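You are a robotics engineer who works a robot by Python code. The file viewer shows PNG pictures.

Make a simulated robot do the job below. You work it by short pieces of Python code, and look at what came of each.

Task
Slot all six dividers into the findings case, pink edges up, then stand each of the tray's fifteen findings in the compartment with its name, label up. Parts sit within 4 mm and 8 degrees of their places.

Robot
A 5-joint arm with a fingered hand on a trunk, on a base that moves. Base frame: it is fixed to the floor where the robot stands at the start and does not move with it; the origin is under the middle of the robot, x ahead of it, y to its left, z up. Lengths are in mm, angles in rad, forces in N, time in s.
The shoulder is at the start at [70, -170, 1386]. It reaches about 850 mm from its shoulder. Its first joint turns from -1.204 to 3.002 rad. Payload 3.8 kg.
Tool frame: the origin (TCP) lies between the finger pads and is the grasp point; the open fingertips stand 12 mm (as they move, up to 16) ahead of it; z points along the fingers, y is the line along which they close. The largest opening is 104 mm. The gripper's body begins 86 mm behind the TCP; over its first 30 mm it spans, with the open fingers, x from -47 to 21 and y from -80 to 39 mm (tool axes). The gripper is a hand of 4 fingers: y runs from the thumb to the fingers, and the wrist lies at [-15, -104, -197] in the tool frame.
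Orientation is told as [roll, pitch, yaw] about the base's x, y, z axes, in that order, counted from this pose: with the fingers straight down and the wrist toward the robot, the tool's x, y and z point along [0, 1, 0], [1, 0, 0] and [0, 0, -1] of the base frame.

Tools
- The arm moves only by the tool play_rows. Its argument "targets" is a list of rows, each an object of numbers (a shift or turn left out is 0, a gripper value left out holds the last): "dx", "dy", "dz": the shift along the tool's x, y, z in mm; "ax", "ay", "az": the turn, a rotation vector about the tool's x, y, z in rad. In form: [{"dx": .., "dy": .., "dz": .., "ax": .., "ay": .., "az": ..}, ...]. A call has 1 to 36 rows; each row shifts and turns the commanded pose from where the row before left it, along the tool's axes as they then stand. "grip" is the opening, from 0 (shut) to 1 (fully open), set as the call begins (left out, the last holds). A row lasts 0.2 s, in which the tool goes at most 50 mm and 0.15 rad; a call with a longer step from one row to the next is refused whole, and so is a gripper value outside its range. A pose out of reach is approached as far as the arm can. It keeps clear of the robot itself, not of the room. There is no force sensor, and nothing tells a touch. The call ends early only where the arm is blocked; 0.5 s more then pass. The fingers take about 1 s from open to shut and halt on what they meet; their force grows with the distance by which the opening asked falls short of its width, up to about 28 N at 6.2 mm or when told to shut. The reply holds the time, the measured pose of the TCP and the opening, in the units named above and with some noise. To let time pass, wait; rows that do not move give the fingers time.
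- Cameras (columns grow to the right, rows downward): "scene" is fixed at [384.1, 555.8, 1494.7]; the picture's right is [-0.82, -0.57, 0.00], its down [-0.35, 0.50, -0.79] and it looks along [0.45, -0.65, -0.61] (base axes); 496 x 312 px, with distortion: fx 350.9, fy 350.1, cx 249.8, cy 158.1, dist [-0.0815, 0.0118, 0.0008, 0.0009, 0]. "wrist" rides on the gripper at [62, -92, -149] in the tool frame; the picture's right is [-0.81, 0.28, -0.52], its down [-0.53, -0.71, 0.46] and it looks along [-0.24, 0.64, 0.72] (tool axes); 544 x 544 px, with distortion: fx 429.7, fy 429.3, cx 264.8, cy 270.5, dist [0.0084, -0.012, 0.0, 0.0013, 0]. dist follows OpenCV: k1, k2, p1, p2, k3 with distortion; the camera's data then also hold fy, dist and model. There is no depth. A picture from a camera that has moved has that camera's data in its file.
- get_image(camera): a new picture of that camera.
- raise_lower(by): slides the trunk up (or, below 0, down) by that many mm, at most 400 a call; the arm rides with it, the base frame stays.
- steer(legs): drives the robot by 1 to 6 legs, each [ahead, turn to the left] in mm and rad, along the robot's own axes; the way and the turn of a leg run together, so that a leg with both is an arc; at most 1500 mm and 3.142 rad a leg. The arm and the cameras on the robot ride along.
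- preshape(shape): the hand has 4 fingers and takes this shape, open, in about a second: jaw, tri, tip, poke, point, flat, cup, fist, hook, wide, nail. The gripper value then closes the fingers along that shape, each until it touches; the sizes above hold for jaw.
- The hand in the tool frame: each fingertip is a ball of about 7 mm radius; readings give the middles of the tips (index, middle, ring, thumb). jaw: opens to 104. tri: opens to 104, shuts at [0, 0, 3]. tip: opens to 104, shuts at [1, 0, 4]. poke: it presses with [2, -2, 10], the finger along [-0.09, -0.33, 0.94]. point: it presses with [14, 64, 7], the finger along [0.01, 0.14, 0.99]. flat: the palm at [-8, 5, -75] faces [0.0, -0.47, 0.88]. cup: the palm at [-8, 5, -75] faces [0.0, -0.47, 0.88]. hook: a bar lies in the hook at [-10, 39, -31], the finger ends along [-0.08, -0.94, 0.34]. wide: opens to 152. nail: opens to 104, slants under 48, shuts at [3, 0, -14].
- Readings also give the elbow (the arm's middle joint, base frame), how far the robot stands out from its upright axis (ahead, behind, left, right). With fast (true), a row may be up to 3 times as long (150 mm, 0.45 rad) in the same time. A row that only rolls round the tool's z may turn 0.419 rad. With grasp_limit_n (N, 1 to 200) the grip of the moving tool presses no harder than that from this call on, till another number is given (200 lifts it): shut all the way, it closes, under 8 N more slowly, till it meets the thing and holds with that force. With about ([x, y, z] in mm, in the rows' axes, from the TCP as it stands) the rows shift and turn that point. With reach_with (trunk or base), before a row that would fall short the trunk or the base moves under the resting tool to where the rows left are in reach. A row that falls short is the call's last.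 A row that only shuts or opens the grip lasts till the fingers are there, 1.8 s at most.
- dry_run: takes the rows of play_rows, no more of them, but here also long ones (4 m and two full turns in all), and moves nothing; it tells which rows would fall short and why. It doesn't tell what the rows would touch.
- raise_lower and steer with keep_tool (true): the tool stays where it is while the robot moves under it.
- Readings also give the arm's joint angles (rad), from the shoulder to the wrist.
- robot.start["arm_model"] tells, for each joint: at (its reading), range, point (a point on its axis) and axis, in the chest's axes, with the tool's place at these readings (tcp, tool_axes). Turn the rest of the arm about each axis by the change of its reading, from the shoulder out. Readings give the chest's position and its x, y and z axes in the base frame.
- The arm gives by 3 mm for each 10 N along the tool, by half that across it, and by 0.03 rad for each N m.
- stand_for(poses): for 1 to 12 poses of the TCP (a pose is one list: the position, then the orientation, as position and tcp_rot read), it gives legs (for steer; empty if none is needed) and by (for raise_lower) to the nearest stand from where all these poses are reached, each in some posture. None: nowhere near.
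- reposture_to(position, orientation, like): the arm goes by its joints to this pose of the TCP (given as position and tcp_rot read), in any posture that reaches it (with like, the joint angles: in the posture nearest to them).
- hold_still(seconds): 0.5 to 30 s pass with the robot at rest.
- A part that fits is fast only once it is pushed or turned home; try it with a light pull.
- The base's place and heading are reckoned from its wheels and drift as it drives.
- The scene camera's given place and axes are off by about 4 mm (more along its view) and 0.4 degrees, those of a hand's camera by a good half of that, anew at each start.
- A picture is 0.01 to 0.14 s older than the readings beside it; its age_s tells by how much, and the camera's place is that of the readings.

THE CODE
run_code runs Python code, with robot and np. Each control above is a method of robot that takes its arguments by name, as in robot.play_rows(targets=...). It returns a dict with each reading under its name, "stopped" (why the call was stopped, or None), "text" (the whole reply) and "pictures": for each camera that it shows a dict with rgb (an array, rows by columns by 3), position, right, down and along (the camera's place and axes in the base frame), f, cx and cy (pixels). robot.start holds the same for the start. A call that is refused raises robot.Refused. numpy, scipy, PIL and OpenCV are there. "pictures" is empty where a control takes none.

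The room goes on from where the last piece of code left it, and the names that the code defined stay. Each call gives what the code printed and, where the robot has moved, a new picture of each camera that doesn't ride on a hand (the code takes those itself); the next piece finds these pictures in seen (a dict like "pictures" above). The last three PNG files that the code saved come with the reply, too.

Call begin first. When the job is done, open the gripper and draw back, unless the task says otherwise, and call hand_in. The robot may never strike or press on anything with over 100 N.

Request:
begin()

```text
The code runs in /workdir/runs/start0.
t: 0.0
position: [471.9, -388.4, 1028.3]
tcp_rot: [0.0, 0.001, -0.002]
opening: 103.5
shape: jaw
fingertips: [[5.4, 58.2, 3.2], [-10.9, 59.0, 4.3], [-27.8, 58.5, -0.2], [0.2, -58.7, 2.1]]
joint angles: [-0.925, 2.11, 0.0, 1.911, 0.0, -0.34, 2.11]
elbow: [227.7, -459.8, 1466.7]
trunk travel left (down, up): [-839.0, 101.0]
robot x, y, heading: [3.1, -3.0, -0.002]
stands out: [547.0, 272.0, 309.0, 536.0]
chest position: [-0.0, 0.0, 1385.5]
chest axes: [[1.0, 0.0, 0.0], [0.0, 1.0, 0.0003], [0.0, -0.0003, 1.0]]
at 0 s; pictures: scene
```

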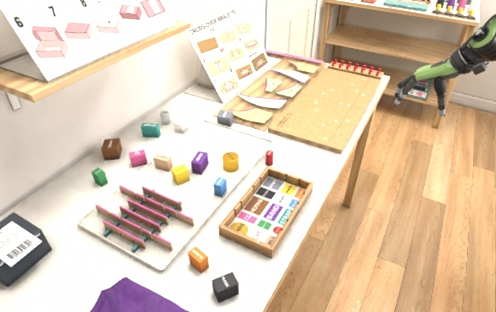

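```python
import json
from PIL import Image
s=robot.start
for k,v in s.items():
    if k!='pictures': print(k,':',v)
for c,p in s['pictures'].items():
    print(c,{k:v for k,v in p.items() if k!='rgb'})
r=robot.get_image(camera='wrist')
print(r['text'])
p=r['pictures']['wrist']
print({k:v for k,v in p.items() if k!='rgb'})
Image.fromarray(p['rgb']).save('w.png')
Image.fromarray(s['pictures']['scene']['rgb']).resize((1488,936),Image.LANCZOS).save('s.png')
```

```text
stopped : None
text : t: 0.0
position: [471.9, -388.4, 1028.3]
tcp_rot: [0.0, 0.001, -0.002]
opening: 103.5
shape: jaw
fingertips: [[5.4, 58.2, 3.2], [-10.9, 59.0, 4.3], [-27.8, 58.5, -0.2], [0.2, -58.7, 2.1]]
joint angles: [-0.925, 2.11, 0.0, 1.911, 0.0, -0.34, 2.11]
elbow: [227.7, -459.8, 1466.7]
trunk travel left (down, up): [-839.0, 101.0]
robot x, y, heading: [3.1, -3.0, -0.002]
stands out: [547.0, 272.0, 309.0, 536.0]
chest position: [-0.0, 0.0, 1385.5]
chest axes: [[1.0, 0.0, 0.0], [0.0, 1.0, 0.0003], [0.0, -0.0003, 1.0]]
t : 0.0
position : [471.9, -388.4, 1028.3]
tcp_rot : [0.0, 0.001, -0.002]
opening : 103.5
shape : jaw
fingertips : [[5.4, 58.2, 3.2], [-10.9, 59.0, 4.3], [-27.8, 58.5, -0.2], [0.2, -58.7, 2.1]]
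joint angles : [-0.925, 2.11, 0.0, 1.911, 0.0, -0.34, 2.11]
elbow : [227.7, -459.8, 1466.7]
trunk travel left (down, up) : [-839.0, 101.0]
robot x, y, heading : [3.1, -3.0, -0.002]
stands out : [547.0, 272.0, 309.0, 536.0]
chest position : [-0.0, 0.0, 1385.5]
chest axes : [[1.0, 0.0, 0.0], [0.0, 1.0, 0.0003], [0.0, -0.0003, 1.0]]
arm_model : {'at': [-0.92502, 2.11063, 0.0, 1.91096, 0.0, -0.33999, 2.11063], 'range': [[-1.15192, 2.96706], [-0.40143, 2.56563], [0.0, 0.0], [0.03491, 2.51327], [0.0, 0.0], [-2.00713, 2.00713], [-3.00197, 3.00197]], 'point': [[69.9, -100.1, 0.1], [69.9, -169.2, 0.1], [111.7, -256.6, 31.6], [227.1, -460.5, 81.5], [283.6, -458.5, 4.6], [366.6, -403.4, -160.4], [399.7, -403.4, -204.3]], 'axis': [[0.0, -1.0, 0.0003], [-0.6019, 0.0002, 0.7986], [0.0, 0.0, 0.0], [0.6851, 0.5141, 0.5162], [0.0, 0.0, 0.0], [0.6851, 0.5141, 0.5162], [0.6018, -0.0001, -0.7986]], 'slides': [False, False, False, False, False, False, False], 'tcp': [471.0, -388.4, -357.6], 'tool_axes': [[0.0, 1.0, -0.0002], [1.0, 0.0, 0.0], [0.0, -0.0002, -1.0]]}
scene {'position': array([ 384.1,  555.8, 1494.7]), 'right': array([-0.8233, -0.5676,  0.    ]), 'down': array([-0.348 ,  0.5047, -0.79  ]), 'along': array([ 0.4484, -0.6504, -0.6131]), 'f': 350.9, 'cx': 249.8, 'cy': 158.1, 'fy': 350.1, 'dist': array([-0.0815,  0.0118,  0.0008,  0.0009,  0.    ]), 'model': 'radial', 'age_s': 0.049}
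wrist {'position': array([ 380.4, -326.3, 1176.7]), 'right': array([ 0.2744, -0.8099,  0.5186]), 'down': array([-0.7128, -0.5333, -0.4555]), 'along': array([ 0.6454, -0.2447, -0.7236]), 'f': 429.7, 'cx': 264.8, 'cy': 270.5, 'fy': 429.3, 'dist': array([ 0.0084, -0.012 ,  0.    ,  0.0013,  0.    ]), 'model': 'radial', 'age_s': 0.02}
taken
{'position': array([ 380.4, -326.3, 1176.7]), 'right': array([ 0.2744, -0.8099,  0.5186]), 'down': array([-0.7128, -0.5333, -0.4555]), 'along': array([ 0.6454, -0.2447, -0.7236]), 'f': 429.7, 'cx': 264.8, 'cy': 270.5, 'fy': 429.3, 'dist': array([ 0.0084, -0.012 ,  0.    ,  0.0013,  0.    ]), 'model': 'radial', 'age_s': 0.02}
at 0 s; pictures: w.png, s.png
```

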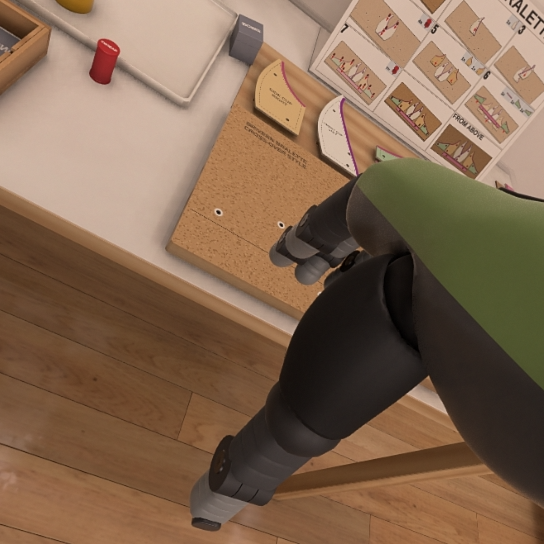

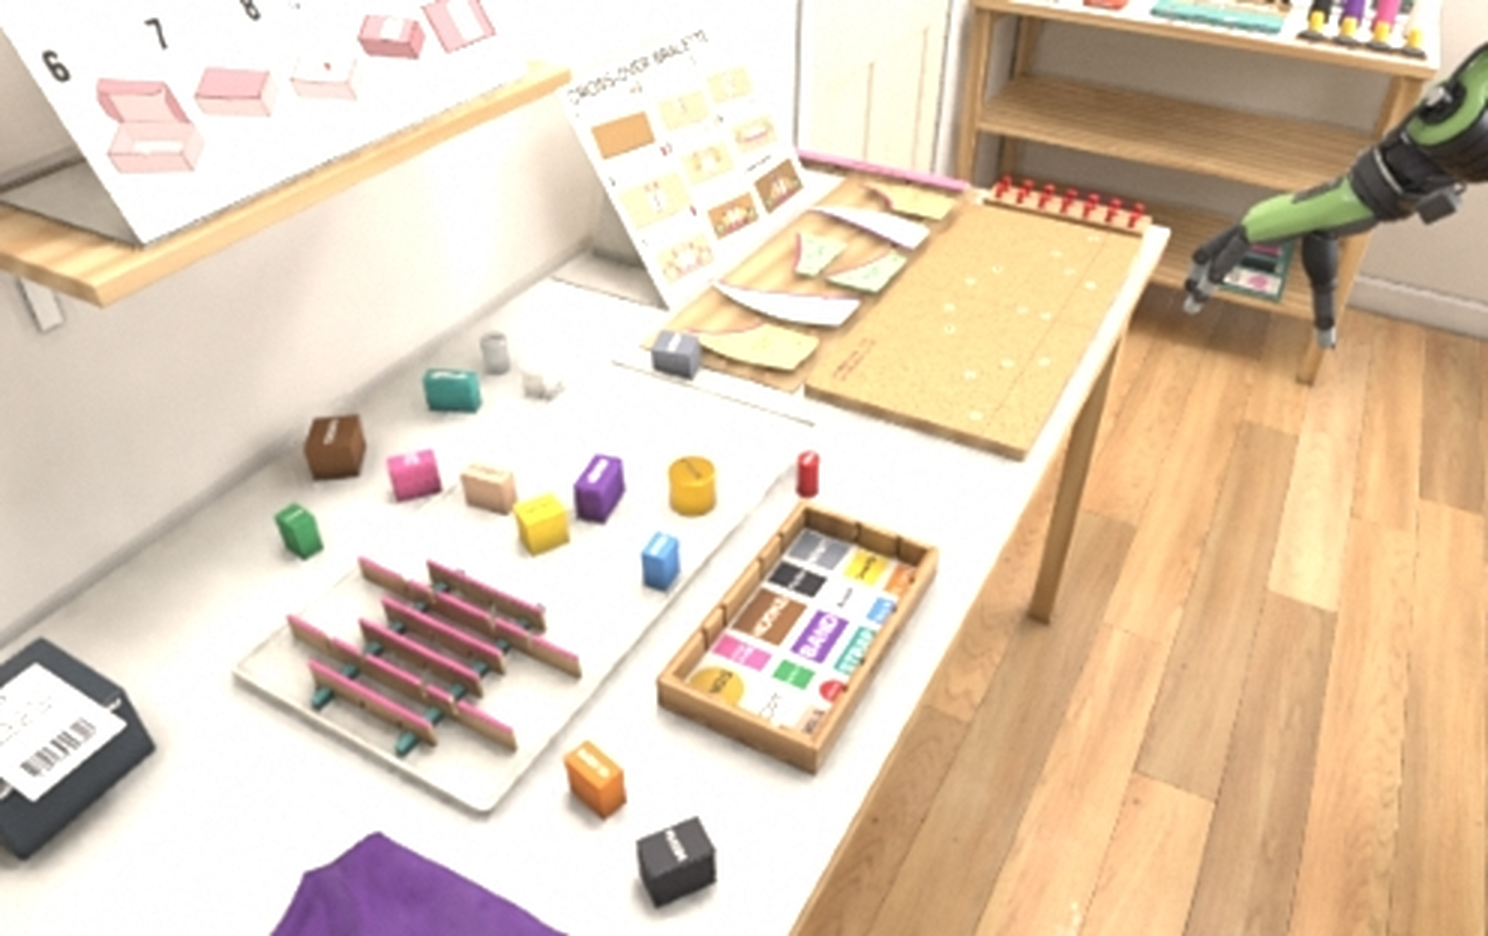

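```python
import cv2
from scipy.spatial.transform import Rotation as Rot
np.set_printoptions(precision=3,suppress=True,linewidth=150)
R0=np.array([[0,1,0],[1,0,0],[0,0,-1.]]).T
def rpy2R(r): return Rot.from_euler('xyz',r).as_matrix()@R0
def R2rpy(R): return Rot.from_matrix(R@R0.T).as_euler('xyz')
def K(p): return np.array([[p['f'],0,p['cx']],[0,p['fy'],p['cy']],[0,0,1.]])
def Rc(p): return np.array([p['right'],p['down'],p['along']]).T
def ray(p,uv):
    n=cv2.undistortPoints(np.array([[uv]],float),K(p),np.array(p['dist'],float))[0,0]
    d=Rc(p)@np.array([n[0],n[1],1]); return np.array(p['position'],float),d/np.linalg.norm(d)
def onz(p,uv,z):
    o,d=ray(p,uv); return o+d*(z-o[2])/d[2]
def proj(p,X):
    X=np.atleast_2d(np.array(X,float)); Y=(X-p['position'])@Rc(p)
    return cv2.projectPoints(Y,np.zeros(3),np.zeros(3),K(p),np.array(p['dist'],float))[0][:,0]
def tri(obs):
    A=np.zeros((3,3));b=np.zeros(3)
    rs=[ray(p,uv) for p,uv in obs]
    for o,d in rs:
        M=np.eye(3)-np.outer(d,d);A+=M;b+=M@o
    X=np.linalg.solve(A,b)
    return X,[round(float(np.linalg.norm(np.cross(X-o,d))),1) for o,d in rs]
S0=s['pictures']['scene'];W0=p
def s3(u,v): return ((u+.5)/3-.5,(v+.5)/3-.5)
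print(tri([(S0,s3(808,458)),(W0,(108,46))]))
print(tri([(S0,s3(1022,452)),(W0,(167,245))]))
print(tri([(S0,s3(975,415)),(W0,(218,212))]))
print(tri([(S0,s3(677,342)),(W0,(251,27))]))
```

```text
(array([ 814.342, -171.352,  860.084]), [2.1, 2.1])
(array([ 649.76 , -339.354,  832.527]), [4.2, 4.2])
(array([ 719.068, -366.547,  838.972]), [2.5, 2.5])
(array([1058.876, -272.306,  863.854]), [1.7, 1.7])
at 0 s; pictures: none, as the robot has not moved
```

```python
for n,uv,z in [('case',(660,680),850),('case',(812,752),850),('case',(937,548),850),('case',(805,503),850),
 ('tray',(235,672),825),('tray',(487,812),825),('tray',(815,425),825),('edge',(795,930),820),('edge',(1168,232),820),
 ('div',(360,560),855),('div',(578,657),855),('div',(290,618),855),('div',(513,728),855),('black',(675,843),850),('orange',(595,760),850),('green',(297,515),850),('brown',(335,432),850),('greycyl',(494,340),850),('wall',(0,640),820),('wall',(590,245),820)]:
    print(n,onz(S0,s3(*uv),z))
im=Image.fromarray(S0['rgb']).crop((200,155,330,265)).resize((1300,1100),Image.BICUBIC);im.save('a.png')
im=Image.fromarray(S0['rgb']).crop((70,170,210,280)).resize((1400,1100),Image.BICUBIC);im.save('b.png')
```

```text
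case [763.177 133.524 850.   ]
case [625.465 124.514 850.   ]
case [ 652.428 -135.563  850.   ]
case [ 787.349 -122.048  850.   ]
tray [1080.295  319.985  825.   ]
tray [803.235 292.119 825.   ]
tray [ 866.701 -270.117  825.   ]
edge [567.033 237.42  820.   ]
edge [  697.755 -1022.327   820.   ]
div [1072.677  181.852  855.   ]
div [830.335 155.729 855.   ]
div [1063.511  265.425  855.   ]
div [822.353 238.882 855.   ]
black [662.272 244.531 850.   ]
orange [754.29  222.799 850.   ]
green [1181.409  172.44   850.   ]
brown [1265.036   61.812  850.   ]
greycyl [1262.331 -172.331  850.   ]
wall [1298.579  424.963  820.   ]
wall [1386.125 -481.893  820.   ]
at 0 s; pictures: a.png, b.png
```

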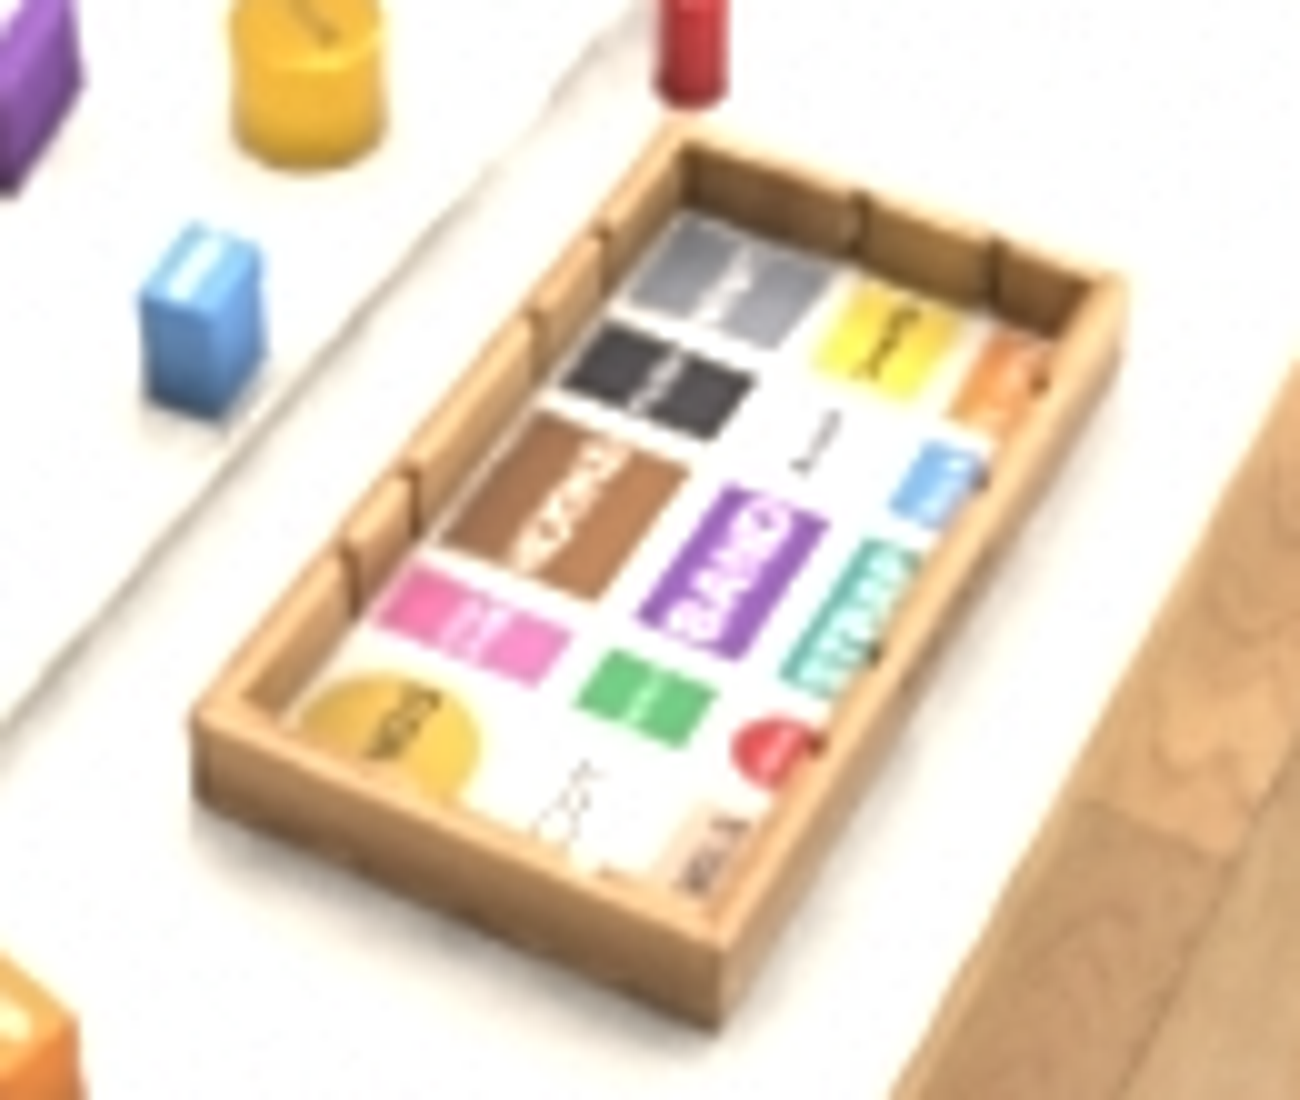

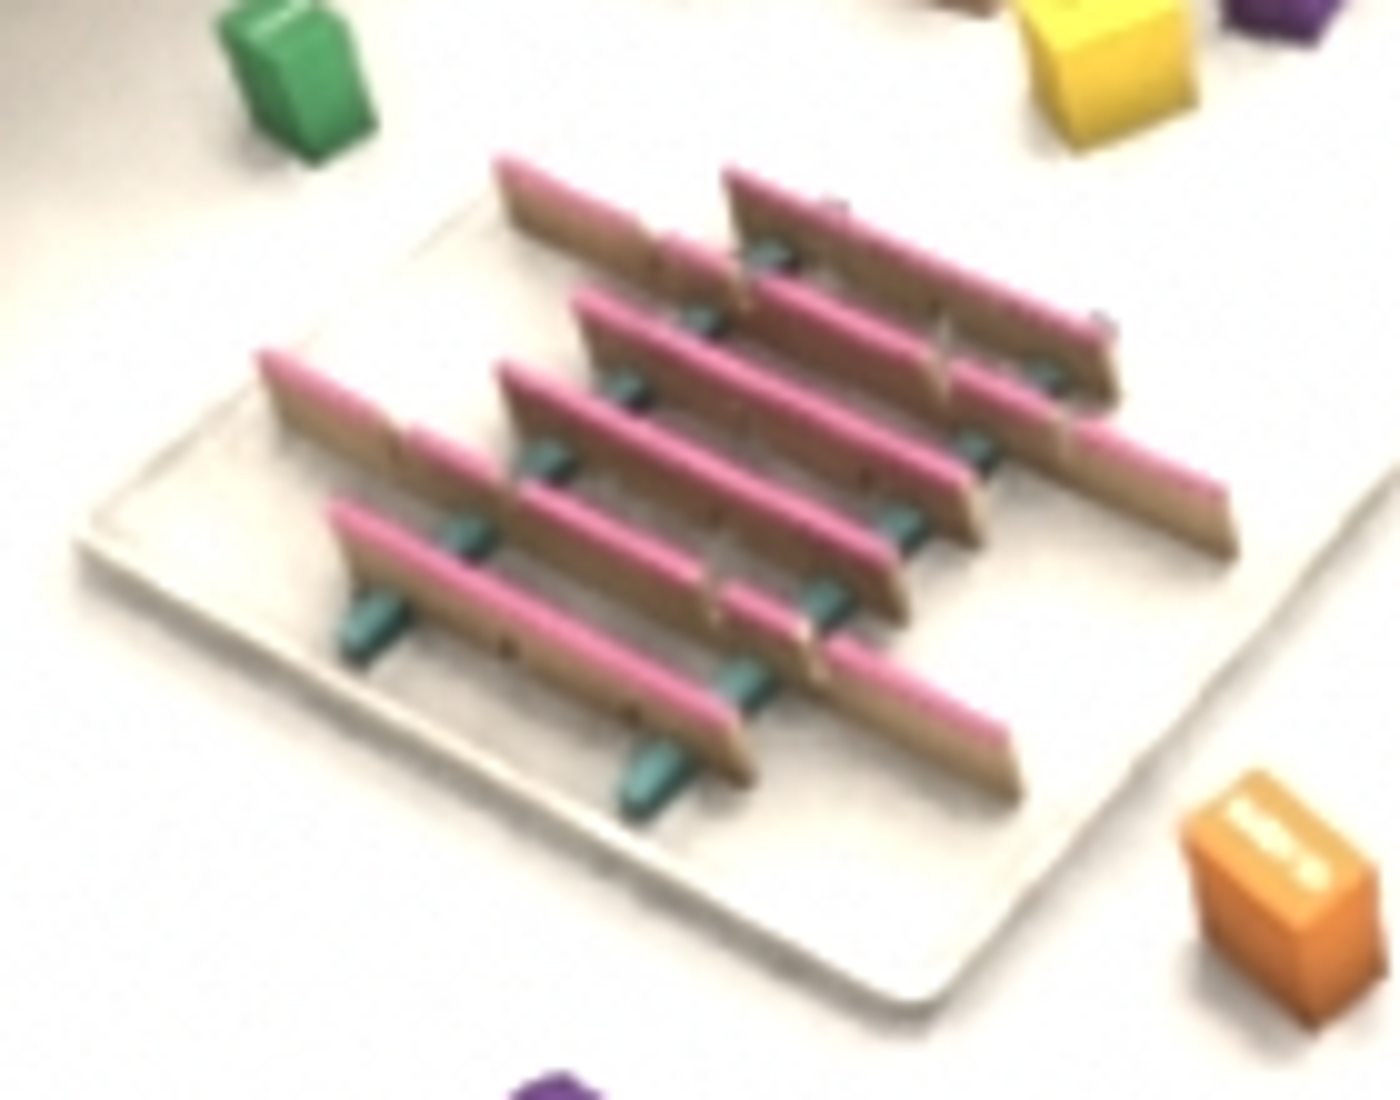

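```python
AM=s['arm_model']
JI=[0,1,3,5,6]
Q0=np.array(AM['at'])[JI];PT=np.array(AM['point'])[JI];AX=np.array(AM['axis'])[JI];AX/=np.linalg.norm(AX,axis=1)[:,None]
RG=np.array(AM['range'])[JI]
TCP0=np.array(AM['tcp']);TR0=np.array(AM['tool_axes']).T
def rod(a,t):
    Kx=np.array([[0,-a[2],a[1]],[a[2],0,-a[0]],[-a[1],a[0],0]])
    return np.eye(3)+np.sin(t)*Kx+(1-np.cos(t))*Kx@Kx
def fk(q,full=False):
    R=np.eye(3);t=np.zeros(3);ps=[];ax=[]
    for i in range(5):
        ps.append(R@PT[i]+t);ax.append(R@AX[i])
        Ri=rod(AX[i],q[i]-Q0[i]);ti=PT[i]-Ri@PT[i]
        t=R@ti+t;R=R@Ri
    if full: return R@TCP0+t,R@TR0,np.array(ps),np.array(ax)
    return R@TCP0+t,R@TR0
def ik(P,R,q0,it=40):
    # P relative to the base (x,y) and floor z; unknown q and chest height
    q=np.array(q0[:5],float);h=q0[5]
    for _ in range(it):
        p,Rr,ps,ax=fk(q,True)
        e=np.r_[P-p-[0,0,h],300*Rot.from_matrix(R@Rr.T).as_rotvec()]
        if np.linalg.norm(e)<0.02:break
        J=np.zeros((6,6))
        J[:3,:5]=np.cross(ax,p-ps).T;J[3:,:5]=300*ax.T;J[2,5]=300
        d=np.linalg.solve(J.T@J+4*np.eye(6),J.T@e)
        m=np.abs(d).max()
        if m>0.4:d*=0.4/m
        q=np.clip(q+d[:5],RG[:,0],RG[:,1]);h=np.clip(h+300*d[5],547,1486)
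    return np.r_[q,h],np.linalg.norm(e)
print(fk(Q0))
print(ik(np.array([472,-388,1028.]),R0,np.r_[Q0+.1,1386]))
print(TR0.T@(PT[3]-TCP0),TR0.T@AX[4])
def D(rows):
    r=robot.dry_run(targets=rows);print(r['text']);return r
r=D([{'dz':20}]*8)
r=D([{'dx':40}]*10)
r=D([{'dy':40}]*10)
r=D([{'az':-.2}]*10)
print(r.keys())
```

```text
(array([ 471. , -388.4, -357.6]), array([[ 0.,  1.,  0.],
       [ 1.,  0., -0.],
       [-0.,  0., -1.]]))
(array([  -0.925,    2.115,    1.91 ,   -0.339,    2.115, 1384.916]), np.float64(0.00018374095697512376))
[ -15.039 -104.4   -197.197] [0.    0.602 0.799]
would fall short: row 1, 2, 3, 4, 5, 6, 7, 8 (row 1: the arm can't take that pose from this posture; short by 19.0 mm and 0.0 rad; no clear posture reaches the last pose from here; with reach_with the robot looks for a place from which the rows are in reach)
fingertips at the last pose, as now bent (base frame): [[529.0, -383.0, 865.0], [530.0, -400.0, 864.0], [530.0, -417.0, 868.0], [412.0, -389.0, 866.0]]
would fall short: row 1, 2, 3, 4, 5, 6, 7, 8, 9, 10 (row 1: the arm can't take that pose from this posture; short by 30.0 mm and 0.0 rad; no clear posture reaches the last pose from here; with reach_with the robot looks for a place from which the rows are in reach)
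fingertips at the last pose, as now bent (base frame): [[529.0, 17.0, 1025.0], [530.0, 0.0, 1024.0], [530.0, -17.0, 1028.0], [412.0, 11.0, 1026.0]]
would fall short: row 1, 2, 3, 4, 5, 6, 7, 8, 9, 10 (row 1: the arm can't take that pose from this posture; short by 37.0 mm and 0.0 rad; no clear posture reaches the last pose from here; with reach_with the robot looks for a place from which the rows are in reach)
fingertips at the last pose, as now bent (base frame): [[929.0, -383.0, 1025.0], [930.0, -400.0, 1024.0], [930.0, -417.0, 1028.0], [812.0, -389.0, 1026.0]]
would fall short: row 1, 2, 3, 4, 5, 6, 7, 8, 9, 10 (row 1: the arm can't take that pose from this posture; short by 2.0 mm and 0.157 rad; the last pose is in reach with the trunk moved by -350.0 mm; with reach_with the robot looks for a place from which the rows are in reach)
fingertips at the last pose, as now bent (base frame): [[441.0, -338.0, 1025.0], [457.0, -330.0, 1024.0], [472.0, -323.0, 1028.0], [496.0, -442.0, 1026.0]]
dict_keys(['stopped', 'text', 'would fall short', 'fingertips at the last pose, as now bent (base frame)', 'pictures'])
at 0 s; pictures: scene
```

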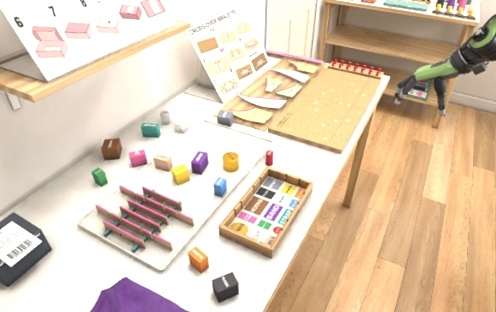

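```python
SH=np.array([69.9,-169.2,0.1]);L1=np.linalg.norm(PT[2]-SH);L2=np.linalg.norm(PT[3]-PT[2])
WT=TR0.T@(PT[3]-TCP0);AT=TR0.T@AX[4]
print(L1,L2,WT,AT)
def arm_scan(P,R,dz):
    # dz: array of chest height minus TCP z. returns for both elbow branches the constraint residual and elbow
    W=np.array([P[0],P[1],0.])+R@WT-SH; a=R@AT
    Wv=np.tile(W,(len(dz),1));Wv[:,2]-=dz
    d=np.linalg.norm(Wv,axis=1);u=Wv/d[:,None]
    n=np.cross(u,a);sn=np.linalg.norm(n,axis=1);n/=sn[:,None]
    v=np.cross(n,u)
    c=(L1**2+d**2-L2**2)/(2*L1*d);ok=np.abs(c)<1;c=np.clip(c,-1,1);sg=np.sqrt(1-c*c)
    out=[]
    for b in(1,-1):
        e=u*c[:,None]+b*v*sg[:,None]
        j2=np.cross(n,e)
        out.append((j2[:,1],e,n,ok))
    return out
def q_from(e,n,P,R,dz):
    sols=[]
    for sgn in(1,-1):
        nn=n*sgn
        e0=(PT[2]-SH)/L1
        Ra=np.array([e,nn,np.cross(e,nn)]).T@np.array([e0,AX[2],np.cross(e0,AX[2])])
        a2=Ra@AX[1]
        def ang(ax,a,b):
            a=a-ax*(a@ax);b=b-ax*(b@ax);return np.arctan2(ax@np.cross(a,b),a@b)
        t1=ang(AX[0],AX[1],a2);R1=rod(AX[0],t1)
        t2=ang(AX[1],e0,R1.T@e);R2=R1@rod(AX[1],t2)
        W=np.array([P[0],P[1],-dz])+R@WT
        t3=ang(AX[2],PT[3]-PT[2],R2.T@(W-SH-e*L1));R3=R2@rod(AX[2],t3)
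        t4=ang(AX[3],AX[4],R3.T@R@AT);R4=R3@rod(AX[3],t4)
        t5=ang(AX[4],TR0[:,0],R4.T@R[:,0])
        q=Q0+[t1,t2,t3,t4,t5]
        mid=RG.mean(1);q=(q-mid+np.pi)%(2*np.pi)-np.pi+mid
        if np.all(q>=RG[:,0])and np.all(q<=RG[:,1]):sols.append(q)
    return sols
DZ=np.arange(-300,760,4.)
def allik(P,R):
    res=[]
    for f,e,n,ok in arm_scan(P,R,DZ):
        for i in np.where((f[:-1]*f[1:]<=0)&ok[:-1]&ok[1:])[0]:
            t=f[i]/(f[i]-f[i+1]+1e-12);dz=DZ[i]+4*t
            if n[i]@n[i+1]<0.5:continue
            ee=e[i]*(1-t)+e[i+1]*t;nn=n[i]*(1-t)+n[i+1]*t
            for q in q_from(ee/np.linalg.norm(ee),nn/np.linalg.norm(nn),P,R,dz):
                p_,R_=fk(q)
                if np.linalg.norm(p_-[P[0],P[1],-dz])<3 and np.linalg.norm(R_-R)<.03: res.append((dz,q))
    return res
print(allik([471,-388.4],R0))
for yaw in(-90,-60,-30,0,30,60,90,120,150,180):
    print('yaw',yaw)
    for x in(400,500,600,700,800):
        row=''
        for y in(300,200,100,0,-100,-200,-300,-400,-500,-600):
            so=allik([x,y],rpy2R([0,0,np.radians(yaw)]))
            row+='%-13s'%(','.join('%d'%d for d,q in so) or '.')
        print(x,row)
```

```text
340.871662066532 285.01977124403146 [ -15.039 -104.4   -197.197] [0.    0.602 0.799]
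[]
yaw -90
400 .            .            .            .            .            .            .            .            .            .            
500 .            .            .            .            .            .            .            .            .            .            
600 .            .            .            .            .            .            .            .            .            .            
700 .            .            .            .            .            .            .            .            .            .            
800 .            .            .            .            .            .            .            .            .            .            
yaw -60
400 .            .            .            .            .            .            .            .            .            .            
500 .            .            .            .            .            .            .            .            .            .            
600 .            .            .            .            .            .            .            .            .            .            
700 .            .            .            .            .            .            .            .            .            .            
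800 .            .            .            .            .            .            .            .            .            .            
yaw -30
400 .            .            .            .            .            .            .            .            .            .            
500 .            .            .            .            .            .            .            .            .            .            
600 .            .            .            .            .            .            .            .            .            .            
700 .            .            .            .            .            .            .            .            .            .            
800 .            .            .            .            .            .            .            .            .            .            
yaw 0
400 .            .            .            .            .            .            .            .            .            .            
500 .            .            .            .            .            .            .            .            .            .            
600 .            .            .            .            .            .            .            .            .            .            
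700 .            .            .            .            .            .            .            .            .            .            
800 .            .            .            .            .            .            .            .            .            .            
yaw 30
400 .            .            .            .            .            .            .            .            .            .            
500 .            .            .            .            .            .            .            .            .            .            
600 .            .            .            .            .            .            .            .            .            .            
700 .            .            .            .            .            .            .            .            .            .            
800 .            .            .            .            .            .            .            .            .            .            
yaw 60
400 .            .            .            .            .            .            .            .            .            .            
500 .            .            .            .            .            .            .            .            .            .            
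600 .            .            .            .            .            .            .            .            .            .            
700 .            .            .            .            .            .            .            .            .            .            
800 .            .            .            .            .            .            .            .            .            .            
yaw 90
400 .            .            .            .            .            .            .            .            .            .            
500 .            .            .            .            .            .            .            .            .            .            
600 .            .            .            .            .            .            .            .            .            .            
700 .            .            .            .            .            .            .            .            .            .            
800 .            .            .            .            .            .            .            .            .            .            
yaw 120
400 .            .            .            .            .            .            .            .            .            .            
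500 .            .            .            .            .            .            .            .            .            .            
600 .            .            .            .            .            .            .            .            .            .            
700 .            .            .            .            .            .            .            .            .            .            
800 .            .            .            .            .            .            .            .            .            .            
yaw 150
400 .            .            .            .            .            .            .            .            .            .            
500 .            .            .            .            .            .            .            .            .            .            
600 .            .            .            .            .            .            .            .            .            .            
700 .            .            .            .            .            .            .            .            .            .            
800 .            .            .            .            .            .            .            .            .            .            
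yaw 180
400 .            .            .            .            .            .            .            .            .            .            
500 .            .            .            .            .            .            .            .            .            .            
600 .            .            .            .            .            .            .            .            .            .            
700 .            .            .            .            .            .            .            .            .            .            
800 .            .            .            .            .            .            .            .            .            .
at 0 s; pictures: none, as the robot has not moved
```

```python
E0=(PT[2]-SH)/L1;N0=AX[2]-E0*(AX[2]@E0);N0/=np.linalg.norm(N0)
C1=AX[1]@E0;C3=AX[1]@np.cross(E0,N0)
print(C1,C3,np.cross(E0,PT[3]-PT[2])@N0)
def arm_scan(P,R,dz):
    W=np.array([P[0],P[1],0.])+R@WT-SH; a=R@AT
    Wv=np.tile(W,(len(dz),1));Wv[:,2]-=dz
    d=np.linalg.norm(Wv,axis=1);u=Wv/d[:,None]
    n=np.cross(u,a);sn=np.linalg.norm(n,axis=1);n/=sn[:,None]
    c=(L1**2+d**2-L2**2)/(2*L1*d);ok=np.abs(c)<1;c=np.clip(c,-1,1);sg=np.sqrt(1-c*c)
    out=[]
    for b in(1,-1):
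        nn=n*b
        e=u*c[:,None]-ESG*np.cross(nn,u)*sg[:,None]
        j2=C1*e+C3*np.cross(e,nn)
        out.append((j2@AX[0],e,nn,ok))
    return out
ESG=np.sign(np.cross(E0,PT[3]-PT[2])@N0)
print(allik([471,-388.4],R0))
for yaw in(-90,-60,-30,0,30,60,90,120,150,180):
    print('yaw',yaw)
    for x in(400,500,600,700,800):
        row=''
        for y in(300,200,100,0,-100,-200,-300,-400,-500,-600):
            so=allik([x,y],rpy2R([0,0,np.radians(yaw)]))
            row+='%-13s'%(','.join('%d'%d for d,q in so) or '.')
        print(x,row)
```

```text
-0.08704221171802728 0.9962046237371579 281.8741265798475
[(np.float64(357.5689810133992), array([-0.925,  2.111,  1.911, -0.34 ,  2.111]))]
yaw -90
400 .            .            .            .            .            .            .            .            494          567          
500 .            .            .            .            .            .            .            .            .            171,401      
600 .            .            .            .            .            .            .            .            .            .            
700 .            .            .            .            .            .            .            .            .            .            
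800 .            .            .            .            .            .            .            .            .            .            
yaw -60
400 .            .            .            .            .            .            .            452          586          .            
500 .            .            .            .            .            .            .            341          525          .            
600 .            .            .            .            .            .            .            .            202,329      141,414      
700 .            .            .            .            .            .            .            .            .            .            
800 .            .            .            .            .            .            .            .            .            .            
yaw -30
400 .            .            .            .            .            .            458          707          430          420          
500 .            .            .            .            .            .            422          .            .            -108         
600 .            .            .            .            .            .            .            .            -70          -15          
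700 .            .            .            .            .            .            .            104,451      75           .            
800 .            .            .            .            .            .            .            .            .            .            
yaw 0
400 .            .            .            .            .            .            351          403          420          392          
500 .            .            .            .            .            .            321          342          340          291          
600 .            .            .            .            -254         .            .            265          229          .            
700 .            .            .            .            .            .            .            .            .            .            
800 .            .            .            .            .            .            .            .            .            .            
yaw 30
400 .            .            .            .            .            257          359          401          395          334          
500 .            .            .            452          .            .            258          298          -137,279     .            
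600 .            .            .            177,282      .            .            .            .            .            .            
700 .            .            128,417      .            .            .            .            .            .            .            
800 .            .            .            .            .            .            .            .            .            .            
yaw 60
400 .            .            .            .            .            236          348          -211,376     351          33,229       
500 .            .            .            .            .            .            31,149       -57,221      68,115       .            
600 .            .            .            .            .            .            .            .            .            .            
700 .            .            .            .            .            .            .            .            .            .            
800 .            .            .            .            .            .            .            .            .            .            
yaw 90
400 .            .            .            .            .            .            -73,322      353          318          .            
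500 .            .            .            .            .            .            .            .            .            .            
600 .            .            .            .            .            .            .            .            .            .            
700 .            .            .            .            .            .            .            .            .            .            
800 .            .            .            .            .            .            .            .            .            .            
yaw 120
400 .            .            .            .            .            .            328          .            .            .            
500 .            .            .            .            .            .            .            .            .            .            
600 .            .            .            .            .            .            .            .            .            .            
700 .            .            .            .            .            .            .            .            .            .            
800 .            .            .            .            .            .            .            .            .            .            
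yaw 150
400 .            .            .            .            .            .            .            .            .            .            
500 .            .            .            .            .            .            .            .            .            .            
600 .            .            .            .            .            .            .            .            .            .            
700 .            .            .            .            .            .            .            .            .            .            
800 .            .            .            .            .            .            .            .            .            .            
yaw 180
400 .            .            .            .            .            .            .            .            .            .            
500 .            .            .            457          .            .            .            .            .            .            
600 .            .            .            .            .            .            .            .            .            .            
700 .            .            .            .            .            .            .            .            .            .            
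800 .            .            .            .            .            .            .            .            .            .
at 0 s; pictures: none, as the robot has not moved
```

```python
import time
for ps in ([[1265,62,850,0,0,0.1]],[[1265,62,850,0,0,1.67]],[[950,200,850,0,0,1.67]],[[950,200,850,0,0,-1.47]],[[707,0,850,0,0,1.67]],[[707,0,850,0,0,0.1]]):
    try:
        r=robot.stand_for(poses=ps);print(ps,r['text'])
    except Exception as e: print(e)
print([m for m in dir(robot) if not m.startswith('_')])
```

```text
[[1265, 62, 850, 0, 0, 0.1]] legs: [[525.0, 0.0], [0.0, 0.524]]
by: -200.0
[[1265, 62, 850, 0, 0, 1.67]] legs: None
by: None
[[950, 200, 850, 0, 0, 1.67]] legs: [[0.0, 0.785], [636.4, 0.0], [0.0, -0.524]]
by: -200.0
[[950, 200, 850, 0, 0, -1.47]] legs: [[0.0, 0.785], [636.4, 0.0], [0.0, -0.262]]
by: 0.0
[[707, 0, 850, 0, 0, 1.67]] legs: [[0.0, 0.541], [437.3, 0.0], [0.0, -0.541]]
by: -200.0
[[707, 0, 850, 0, 0, 0.1]] legs: [[0.0, 0.464], [167.7, 0.0], [0.0, -0.202]]
by: 0.0
['Refused', 'start']
at 0 s; pictures: scene
```

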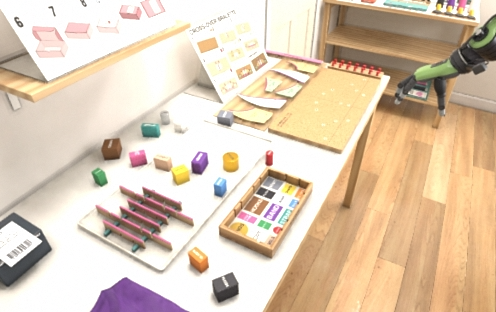

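```python
Rs=rpy2R(s['tcp_rot'])
CP=np.array([62,-92,-149.]);CR=Rs.T@Rc(W0)
print(Rs.T@(W0['position']-np.array(s['position'])),CR)
u_,_,v_=np.linalg.svd(CR);CR=u_@v_
def camq(q,h=1385.5):
    p,R=fk(q);p=p+[0,0,h]
    c=dict(W0);c['position']=p+R@CP;M=R@CR;c['right'],c['down'],c['along']=M.T
    return c
rng=np.random.default_rng(0);best=[]
for i in range(30000):
    q=Q0+rng.uniform(-1,1,5)*[1,1.2,1.5,2.2,2.5]
    if np.any(q<RG[:,0]+.1) or np.any(q>RG[:,1]-.1):continue
    p,R=fk(q);c=p+R@CP+[0,0,1385.5]
    v=(np.array([50,0,650])-c);dist=np.linalg.norm(v);v=(R@CR).T@v/dist
    if v[2]<.9:continue
    uv=v[:2]/v[2]*430+[265,270]
    if np.linalg.norm(uv-[190,200])>60:continue
    if p[0]>520 or np.hypot(*p[:2])<480:continue
    best.append((np.abs(q-Q0).max()-np.hypot(*c[:2])/300,q,c,p))
best.sort(key=lambda t:t[0])
for b in best[:8]:print(b)
```

```text
[  61.917  -91.772 -148.308] [[-0.809 -0.535 -0.243]
 [ 0.276 -0.711  0.647]
 [-0.519  0.456  0.723]]
at 0 s; pictures: none, as the robot has not moved
```

```python
from scipy.optimize import least_squares,minimize
def cost(q):
    p,R=fk(q);c=p+R@CP+[0,0,1385.5]
    v=(np.array([0,0,600])-c);v=(R@CR).T@v/np.linalg.norm(v)
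    w=np.array([-.15,-.15,1]);w/=np.linalg.norm(w)
    return np.r_[10*(v-w),max(0,560-np.hypot(*p[:2]))/30,max(0,p[0]-520)/30,0.3*(q-Q0)]
out=[]
for i in range(30):
    q=rng.uniform(RG[:,0]+.1,RG[:,1]-.1)
    o=least_squares(cost,q,bounds=(RG[:,0]+.08,RG[:,1]-.08));out.append((o.cost,o.x,fk(o.x)[0]))
out.sort(key=lambda t:t[0])
for o in out[::3]:print(o)
```

```text
(np.float64(0.6102486188766645), array([-1.072,  2.486,  1.301,  1.398, -0.645]), array([ 458.533, -320.859, -269.758]))
(np.float64(0.6102486189545052), array([-1.072,  2.486,  1.301,  1.398, -0.645]), array([ 458.534, -320.859, -269.758]))
(np.float64(0.610248619119072), array([-1.072,  2.486,  1.301,  1.398, -0.645]), array([ 458.534, -320.859, -269.755]))
(np.float64(0.6102486199284759), array([-1.072,  2.486,  1.301,  1.398, -0.645]), array([ 458.534, -320.859, -269.759]))
(np.float64(0.6102486224608299), array([-1.072,  2.486,  1.301,  1.398, -0.645]), array([ 458.534, -320.858, -269.752]))
(np.float64(2.6587388076260305), array([ 1.164, -0.155,  0.115, -1.927, -2.039]), array([ 524.458, -118.502, -393.877]))
(np.float64(2.658738810216384), array([ 1.164, -0.155,  0.115, -1.927, -2.039]), array([ 524.459, -118.5  , -393.876]))
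(np.float64(3.2484127155555202), array([ 1.172, -0.321,  0.115, -1.927,  2.922]), array([ 529.999,   16.334, -400.454]))
(np.float64(3.248412715564635), array([ 1.172, -0.321,  0.115, -1.927,  2.922]), array([ 529.999,   16.334, -400.454]))
(np.float64(7.094127904583468), array([ 1.735,  2.486,  0.115, -1.927,  2.819]), array([-376.942, -538.341, -266.771]))
at 0 s; pictures: none, as the robot has not moved
```

```python
LOG=[]
ST={}
def upd(r):
    if 'joint angles' in r:
        ST.update({k:r[k] for k in r if k not in('pictures','text')});LOG.append(dict(ST))
    return r
upd(s)
def curq(): return np.array(ST['joint angles'])[JI]
def rows_from(poses):
    rows=[]
    for (p0,Ra),(p1,Rb) in zip(poses[:-1],poses[1:]):
        d=Ra.T@(p1-p0);w=Rot.from_matrix(Ra.T@Rb).as_rotvec()
        rows.append(dict(dx=float(d[0]),dy=float(d[1]),dz=float(d[2]),ax=float(w[0]),ay=float(w[1]),az=float(w[2])))
    return rows
def jposes(qa,qb,mm=40,rad=.12):
    n=1
    while True:
        ps=[fk(qa+(qb-qa)*t) for t in np.linspace(0,1,n+1)]
        rows=rows_from(ps)
        if all(np.linalg.norm([r['dx'],r['dy'],r['dz']])<=mm and np.linalg.norm([r['ax'],r['ay'],r['az']])<=rad for r in rows) and np.abs(qb-qa).max()/n<=rad*1.2: return ps,rows
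        n+=1
qt=np.array([-1.0,2.45,1.3,1.398,-0.645])
ps,rows=jposes(Q0,qt)
print(len(rows));print(np.array([p for p,R in ps])[::3])
r=D(rows)
```

```text
28
[[ 471.    -388.4   -357.6  ]
 [ 468.573 -388.669 -359.687]
 [ 468.09  -389.782 -357.889]
 [ 469.731 -390.197 -352.706]
 [ 473.009 -388.514 -344.5  ]
 [ 476.92  -383.722 -333.402]
 [ 480.18  -375.374 -319.262]
 [ 481.52  -363.664 -301.68 ]
 [ 479.958 -349.39  -280.086]
 [ 475.02  -333.82  -253.886]]
every row is in reach
fingertips at the last pose, as now bent (base frame): [[418.0, -323.0, 1122.0], [417.0, -309.0, 1131.0], [415.0, -298.0, 1145.0], [530.0, -337.0, 1154.0]]
at 0 s; pictures: scene
```

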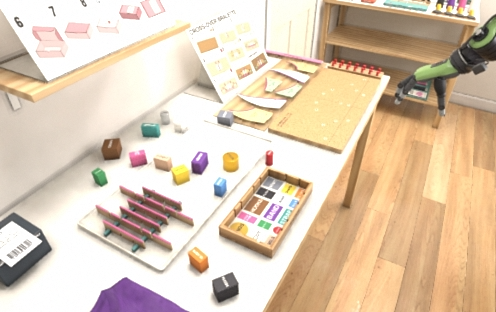

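```python
r=upd(robot.play_rows(targets=rows));print(r['text'])
def shot(cam='wrist'):
    return robot.get_image(camera=cam)['pictures'][cam]
def save(p,name='w.png',k=2):
    a=p['rgb'] if isinstance(p,dict) else p
    Image.fromarray(a).resize((int(a.shape[1]*k),int(a.shape[0]*k)),Image.BICUBIC).save(name)
B1=shot();save(B1)
print(fk(curq()),R2rpy(fk(curq())[1]))
```

```text
t: 6.1
position: [471.1, -327.8, 1141.3]
tcp_rot: [-0.7, 0.237, 2.984]
opening: 103.5
shape: jaw
fingertips: [[5.4, 58.2, 3.2], [-10.9, 59.0, 4.3], [-27.8, 58.5, -0.2], [0.2, -58.7, 2.1]]
joint angles: [-0.998, 2.45, 0.0, 1.3, 0.0, 1.4, -0.644]
elbow: [306.4, -383.2, 1502.8]
joints allow a turn about the tool's z of: [0.0, 0.0]
trunk travel left (down, up): [-839.0, 101.0]
robot x, y, heading: [3.1, -3.0, -0.002]
stands out: [578.0, 272.0, 309.0, 513.0]
chest position: [-0.2, 0.1, 1385.4]
chest axes: [[1.0, 0.0, 0.0001], [0.0, 1.0, 0.0002], [-0.0001, -0.0002, 1.0]]
(array([ 472.742, -328.472, -243.053]), array([[ 0.032, -0.959,  0.28 ],
       [-0.78 ,  0.152,  0.607],
       [-0.625, -0.238, -0.743]])) [-0.699  0.24   2.985]
at 6 s; pictures: scene, w.png
```

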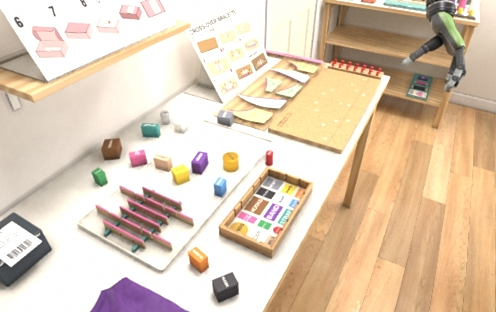

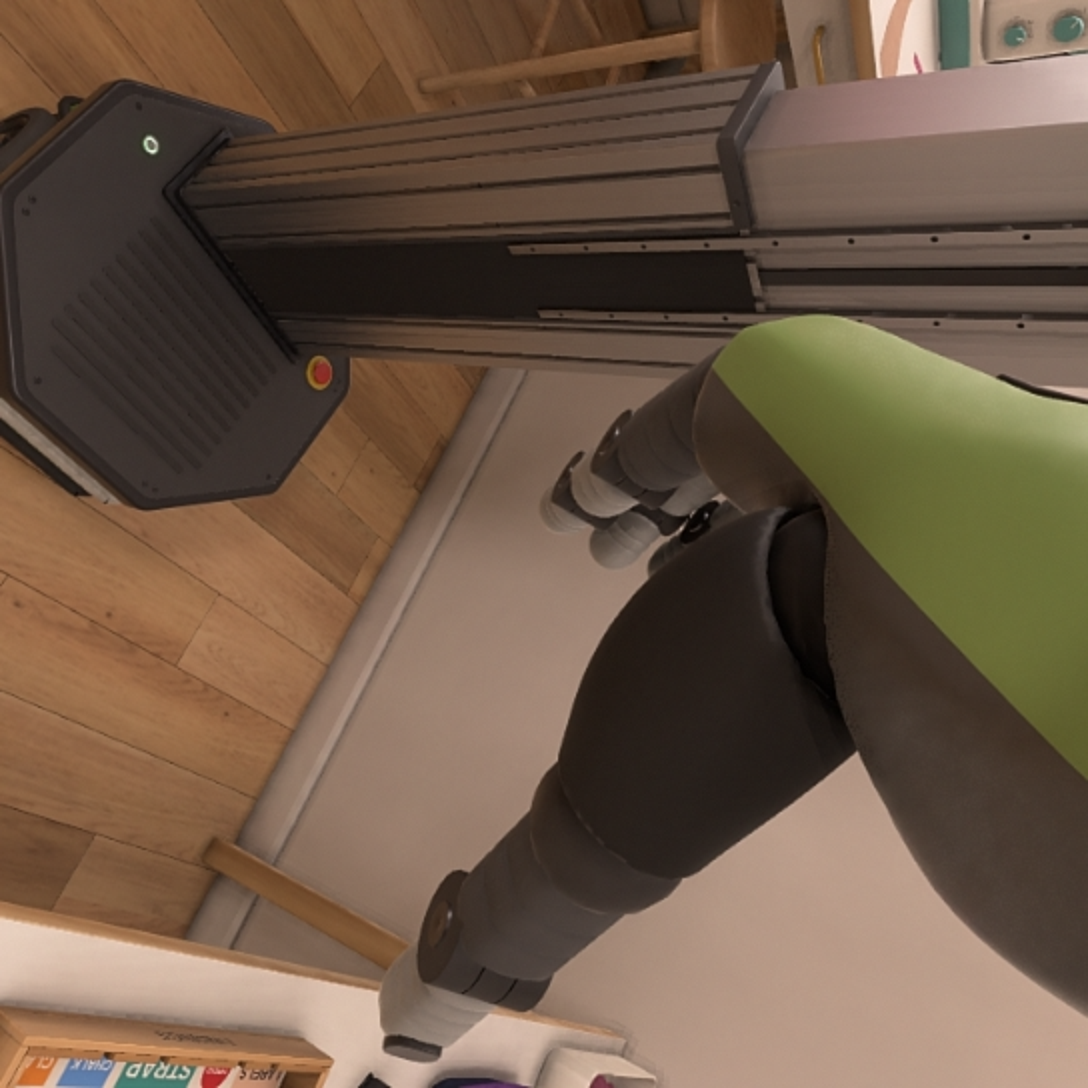

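```python
def h2(u,v):return((u+.5)/2-.5,(v+.5)/2-.5)
for z in(200,250,300):
    print(z,[onz(B1,h2(*uv),z)[:2].round() for uv in[(120,82),(5,195),(15,395),(140,505),(270,490),(345,385),(165,190),(295,355),(225,130)]])
print('leg',onz(B1,h2(212,852),0),'stool',onz(B1,h2(422,85),0),'wall',onz(B1,h2(480,385),0),onz(B1,h2(190,930),0))
def lookq(T,qs,uv=(200,200)):
    def cost(q):
        p,R=fk(q);c=p+R@CP+[0,0,1385.5]
        v=(np.array(T)-c);v=(R@CR).T@v/np.linalg.norm(v)
        w=np.array([(uv[0]-265)/430,(uv[1]-270)/430,1]);w/=np.linalg.norm(w)
        return np.r_[10*(v-w),max(0,560-np.hypot(*p[:2]))/30,0.3*(q-qs)]
    o=least_squares(cost,qs,bounds=(RG[:,0]+.08,RG[:,1]-.08));return o.x,o.cost
q2,c=lookq([0,100,1200],qt);print(q2,c,fk(q2)[0])
ps,rows=jposes(qt,q2);r=D(rows)
if 'every row' in r['text']:
    r=upd(robot.play_rows(targets=rows));print(r['text']);B2=shot();save(B2)
```

```text
200 [array([-128., -235.]), array([  76., -228.]), array([231., -80.]), array([230., 124.]), array([ 83., 274.]), array([-135.,  272.]), array([ -88., -118.]), array([-94., 168.]), array([-216., -117.])]
250 [array([ -96., -247.]), array([  97., -240.]), array([ 245., -100.]), array([244.,  95.]), array([104., 238.]), array([-103.,  235.]), array([ -58., -136.]), array([-64., 136.]), array([-180., -135.])]
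300 [array([ -65., -259.]), array([ 119., -253.]), array([ 259., -119.]), array([258.,  66.]), array([125., 201.]), array([-71., 199.]), array([ -29., -153.]), array([-35., 105.]), array([-145., -153.])]
leg [562.489 783.337   0.   ] stool [-813.605  148.664    0.   ] wall [-561.694  719.163    0.   ] [692.162 841.293   0.   ]
[-0.67   2.152  1.274  1.927  0.328] 1.227248383017193 [ 375.835 -374.802 -108.901]
every row is in reach
fingertips at the last pose, as now bent (base frame): [[332.0, -342.0, 1296.0], [344.0, -331.0, 1303.0], [356.0, -324.0, 1313.0], [416.0, -410.0, 1250.0]]
t: 8.5
position: [377.5, -375.9, 1276.7]
tcp_rot: [-0.476, -0.431, 2.412]
opening: 103.8
shape: jaw
fingertips: [[5.4, 58.2, 3.2], [-10.9, 59.0, 4.3], [-27.8, 58.5, -0.2], [0.2, -58.7, 2.1]]
joint angles: [-0.67, 2.152, 0.0, 1.271, 0.0, 1.927, 0.325]
elbow: [207.9, -454.9, 1514.4]
joints allow a turn about the tool's z of: [0.0, 0.0]
trunk travel left (down, up): [-839.0, 101.0]
robot x, y, heading: [3.1, -3.0, -0.002]
stands out: [514.0, 272.0, 309.0, 602.0]
chest position: [0.2, 0.1, 1385.4]
chest axes: [[1.0, 0.0, -0.0002], [0.0, 1.0, 0.0002], [0.0002, -0.0002, 1.0]]
at 8 s; pictures: scene, w.png
```

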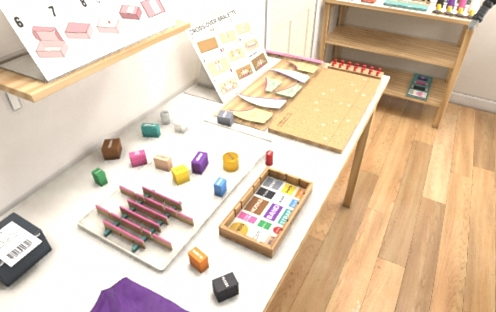

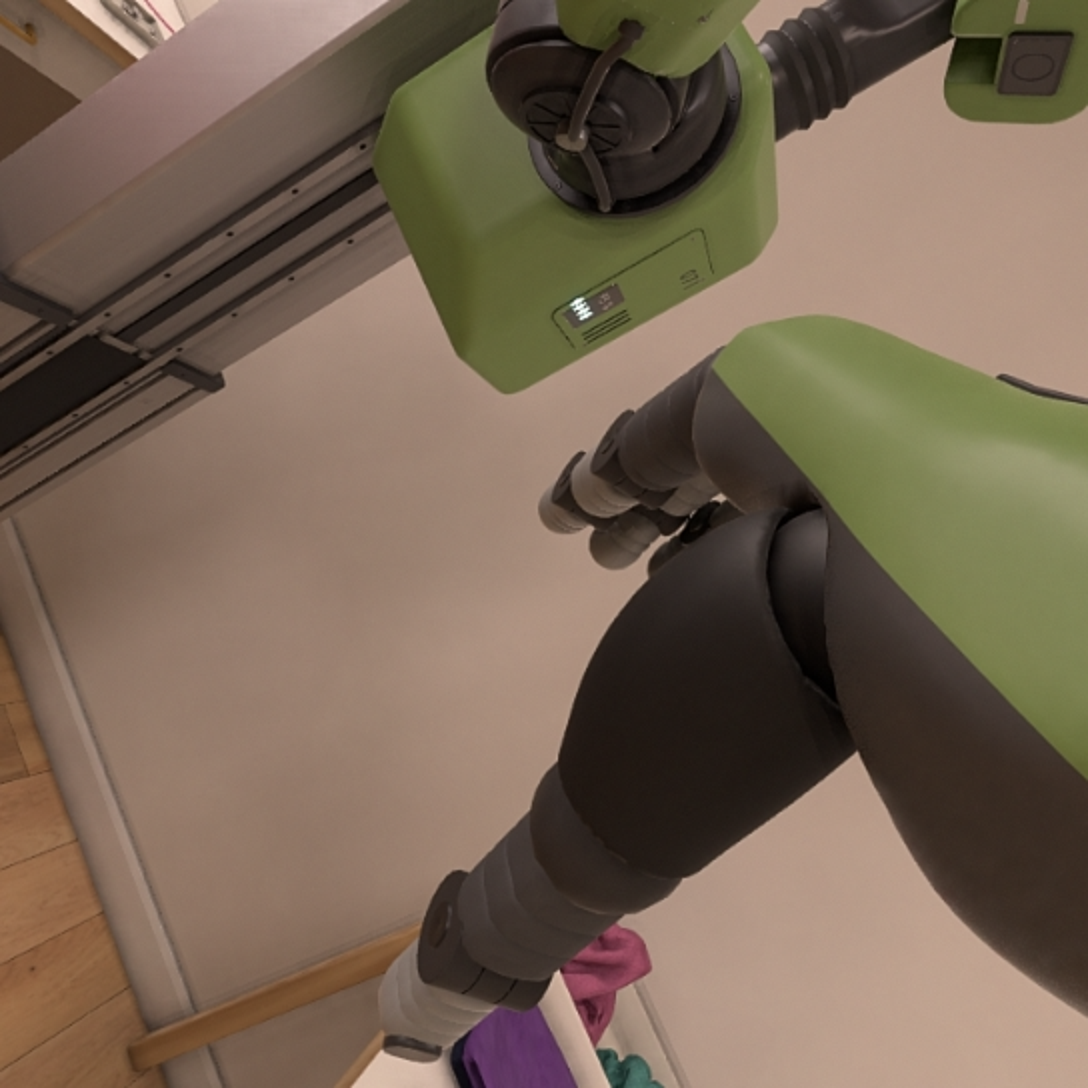

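```python
ps,rows=jposes(q2,qt);r=upd(robot.play_rows(targets=rows))
ps,rows=jposes(qt,Q0);r=upd(robot.play_rows(targets=rows));print(r['text'])
try:
    import matplotlib;print('mpl ok')
except Exception as e:print(e)
t0=time.time()
xs=np.arange(100,851,25);ys=np.arange(-850,301,25)
yaws=list(range(-105,121,15))
MAP={}
for yw in yaws[:8]:
    R=rpy2R([0,0,np.radians(yw)])
    MAP[yw]={(x,y):[(d,q) for d,q in allik([x,y],R) if 120<d<620] for x in xs for y in ys}
print(time.time()-t0)
```

```text
t: 16.7
position: [471.7, -388.8, 1027.6]
tcp_rot: [0.004, -0.004, 0.0]
opening: 103.8
shape: jaw
fingertips: [[5.4, 58.2, 3.2], [-10.9, 59.0, 4.3], [-27.8, 58.5, -0.2], [0.2, -58.7, 2.1]]
joint angles: [-0.922, 2.103, 0.0, 1.909, 0.0, -0.335, 2.107]
elbow: [226.3, -465.3, 1467.0]
joints allow a turn about the tool's z of: [0.0, 0.0]
trunk travel left (down, up): [-839.0, 101.0]
robot x, y, heading: [3.1, -3.0, -0.002]
stands out: [547.0, 272.0, 309.0, 537.0]
chest position: [0.7, 1.0, 1385.4]
chest axes: [[1.0, 0.0, -0.0002], [0.0, 1.0, 0.0001], [0.0002, -0.0001, 1.0]]
No module named 'matplotlib'
33.03298330307007
at 17 s; pictures: scene
```

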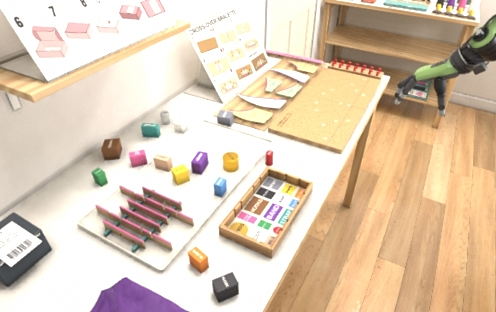

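```python
for yw in yaws[8:]:
    R=rpy2R([0,0,np.radians(yw)])
    MAP[yw]={(x,y):[(d,q) for d,q in allik([x,y],R) if 120<d<620] for x in xs for y in ys}
c=8
tiles=[]
for yw in yaws:
    im=np.full((len(xs)*c+20,len(ys)*c+6,3),255,np.uint8)
    for i,x in enumerate(xs[::-1]):
        for j,y in enumerate(ys[::-1]):
            so=MAP[yw][(x,y)]
            if so:
                d,q=max(so,key=lambda t:t[0])
                col=cv2.applyColorMap(np.uint8([[(d-120)/500*255]]),cv2.COLORMAP_JET)[0,0][::-1]
                im[i*c:(i+1)*c,j*c:(j+1)*c]=col
                if q[1]<0.9: im[i*c+3:i*c+5,j*c+3:j*c+5]=0
            if x%200==0: im[i*c+4,j*c:(j+1)*c]=128
            if y%200==0: im[i*c:(i+1)*c,j*c+4]=128 if y else 0
    cv2.putText(im,'yaw %d'%yw,(5,len(xs)*c+14),0,.5,(0,0,0),1)
    tiles.append(im)
Image.fromarray(np.vstack([np.hstack(tiles[i:i+4]) for i in range(0,16,4)])).save('a.png')
```

```text
at 17 s; pictures: a.png
```

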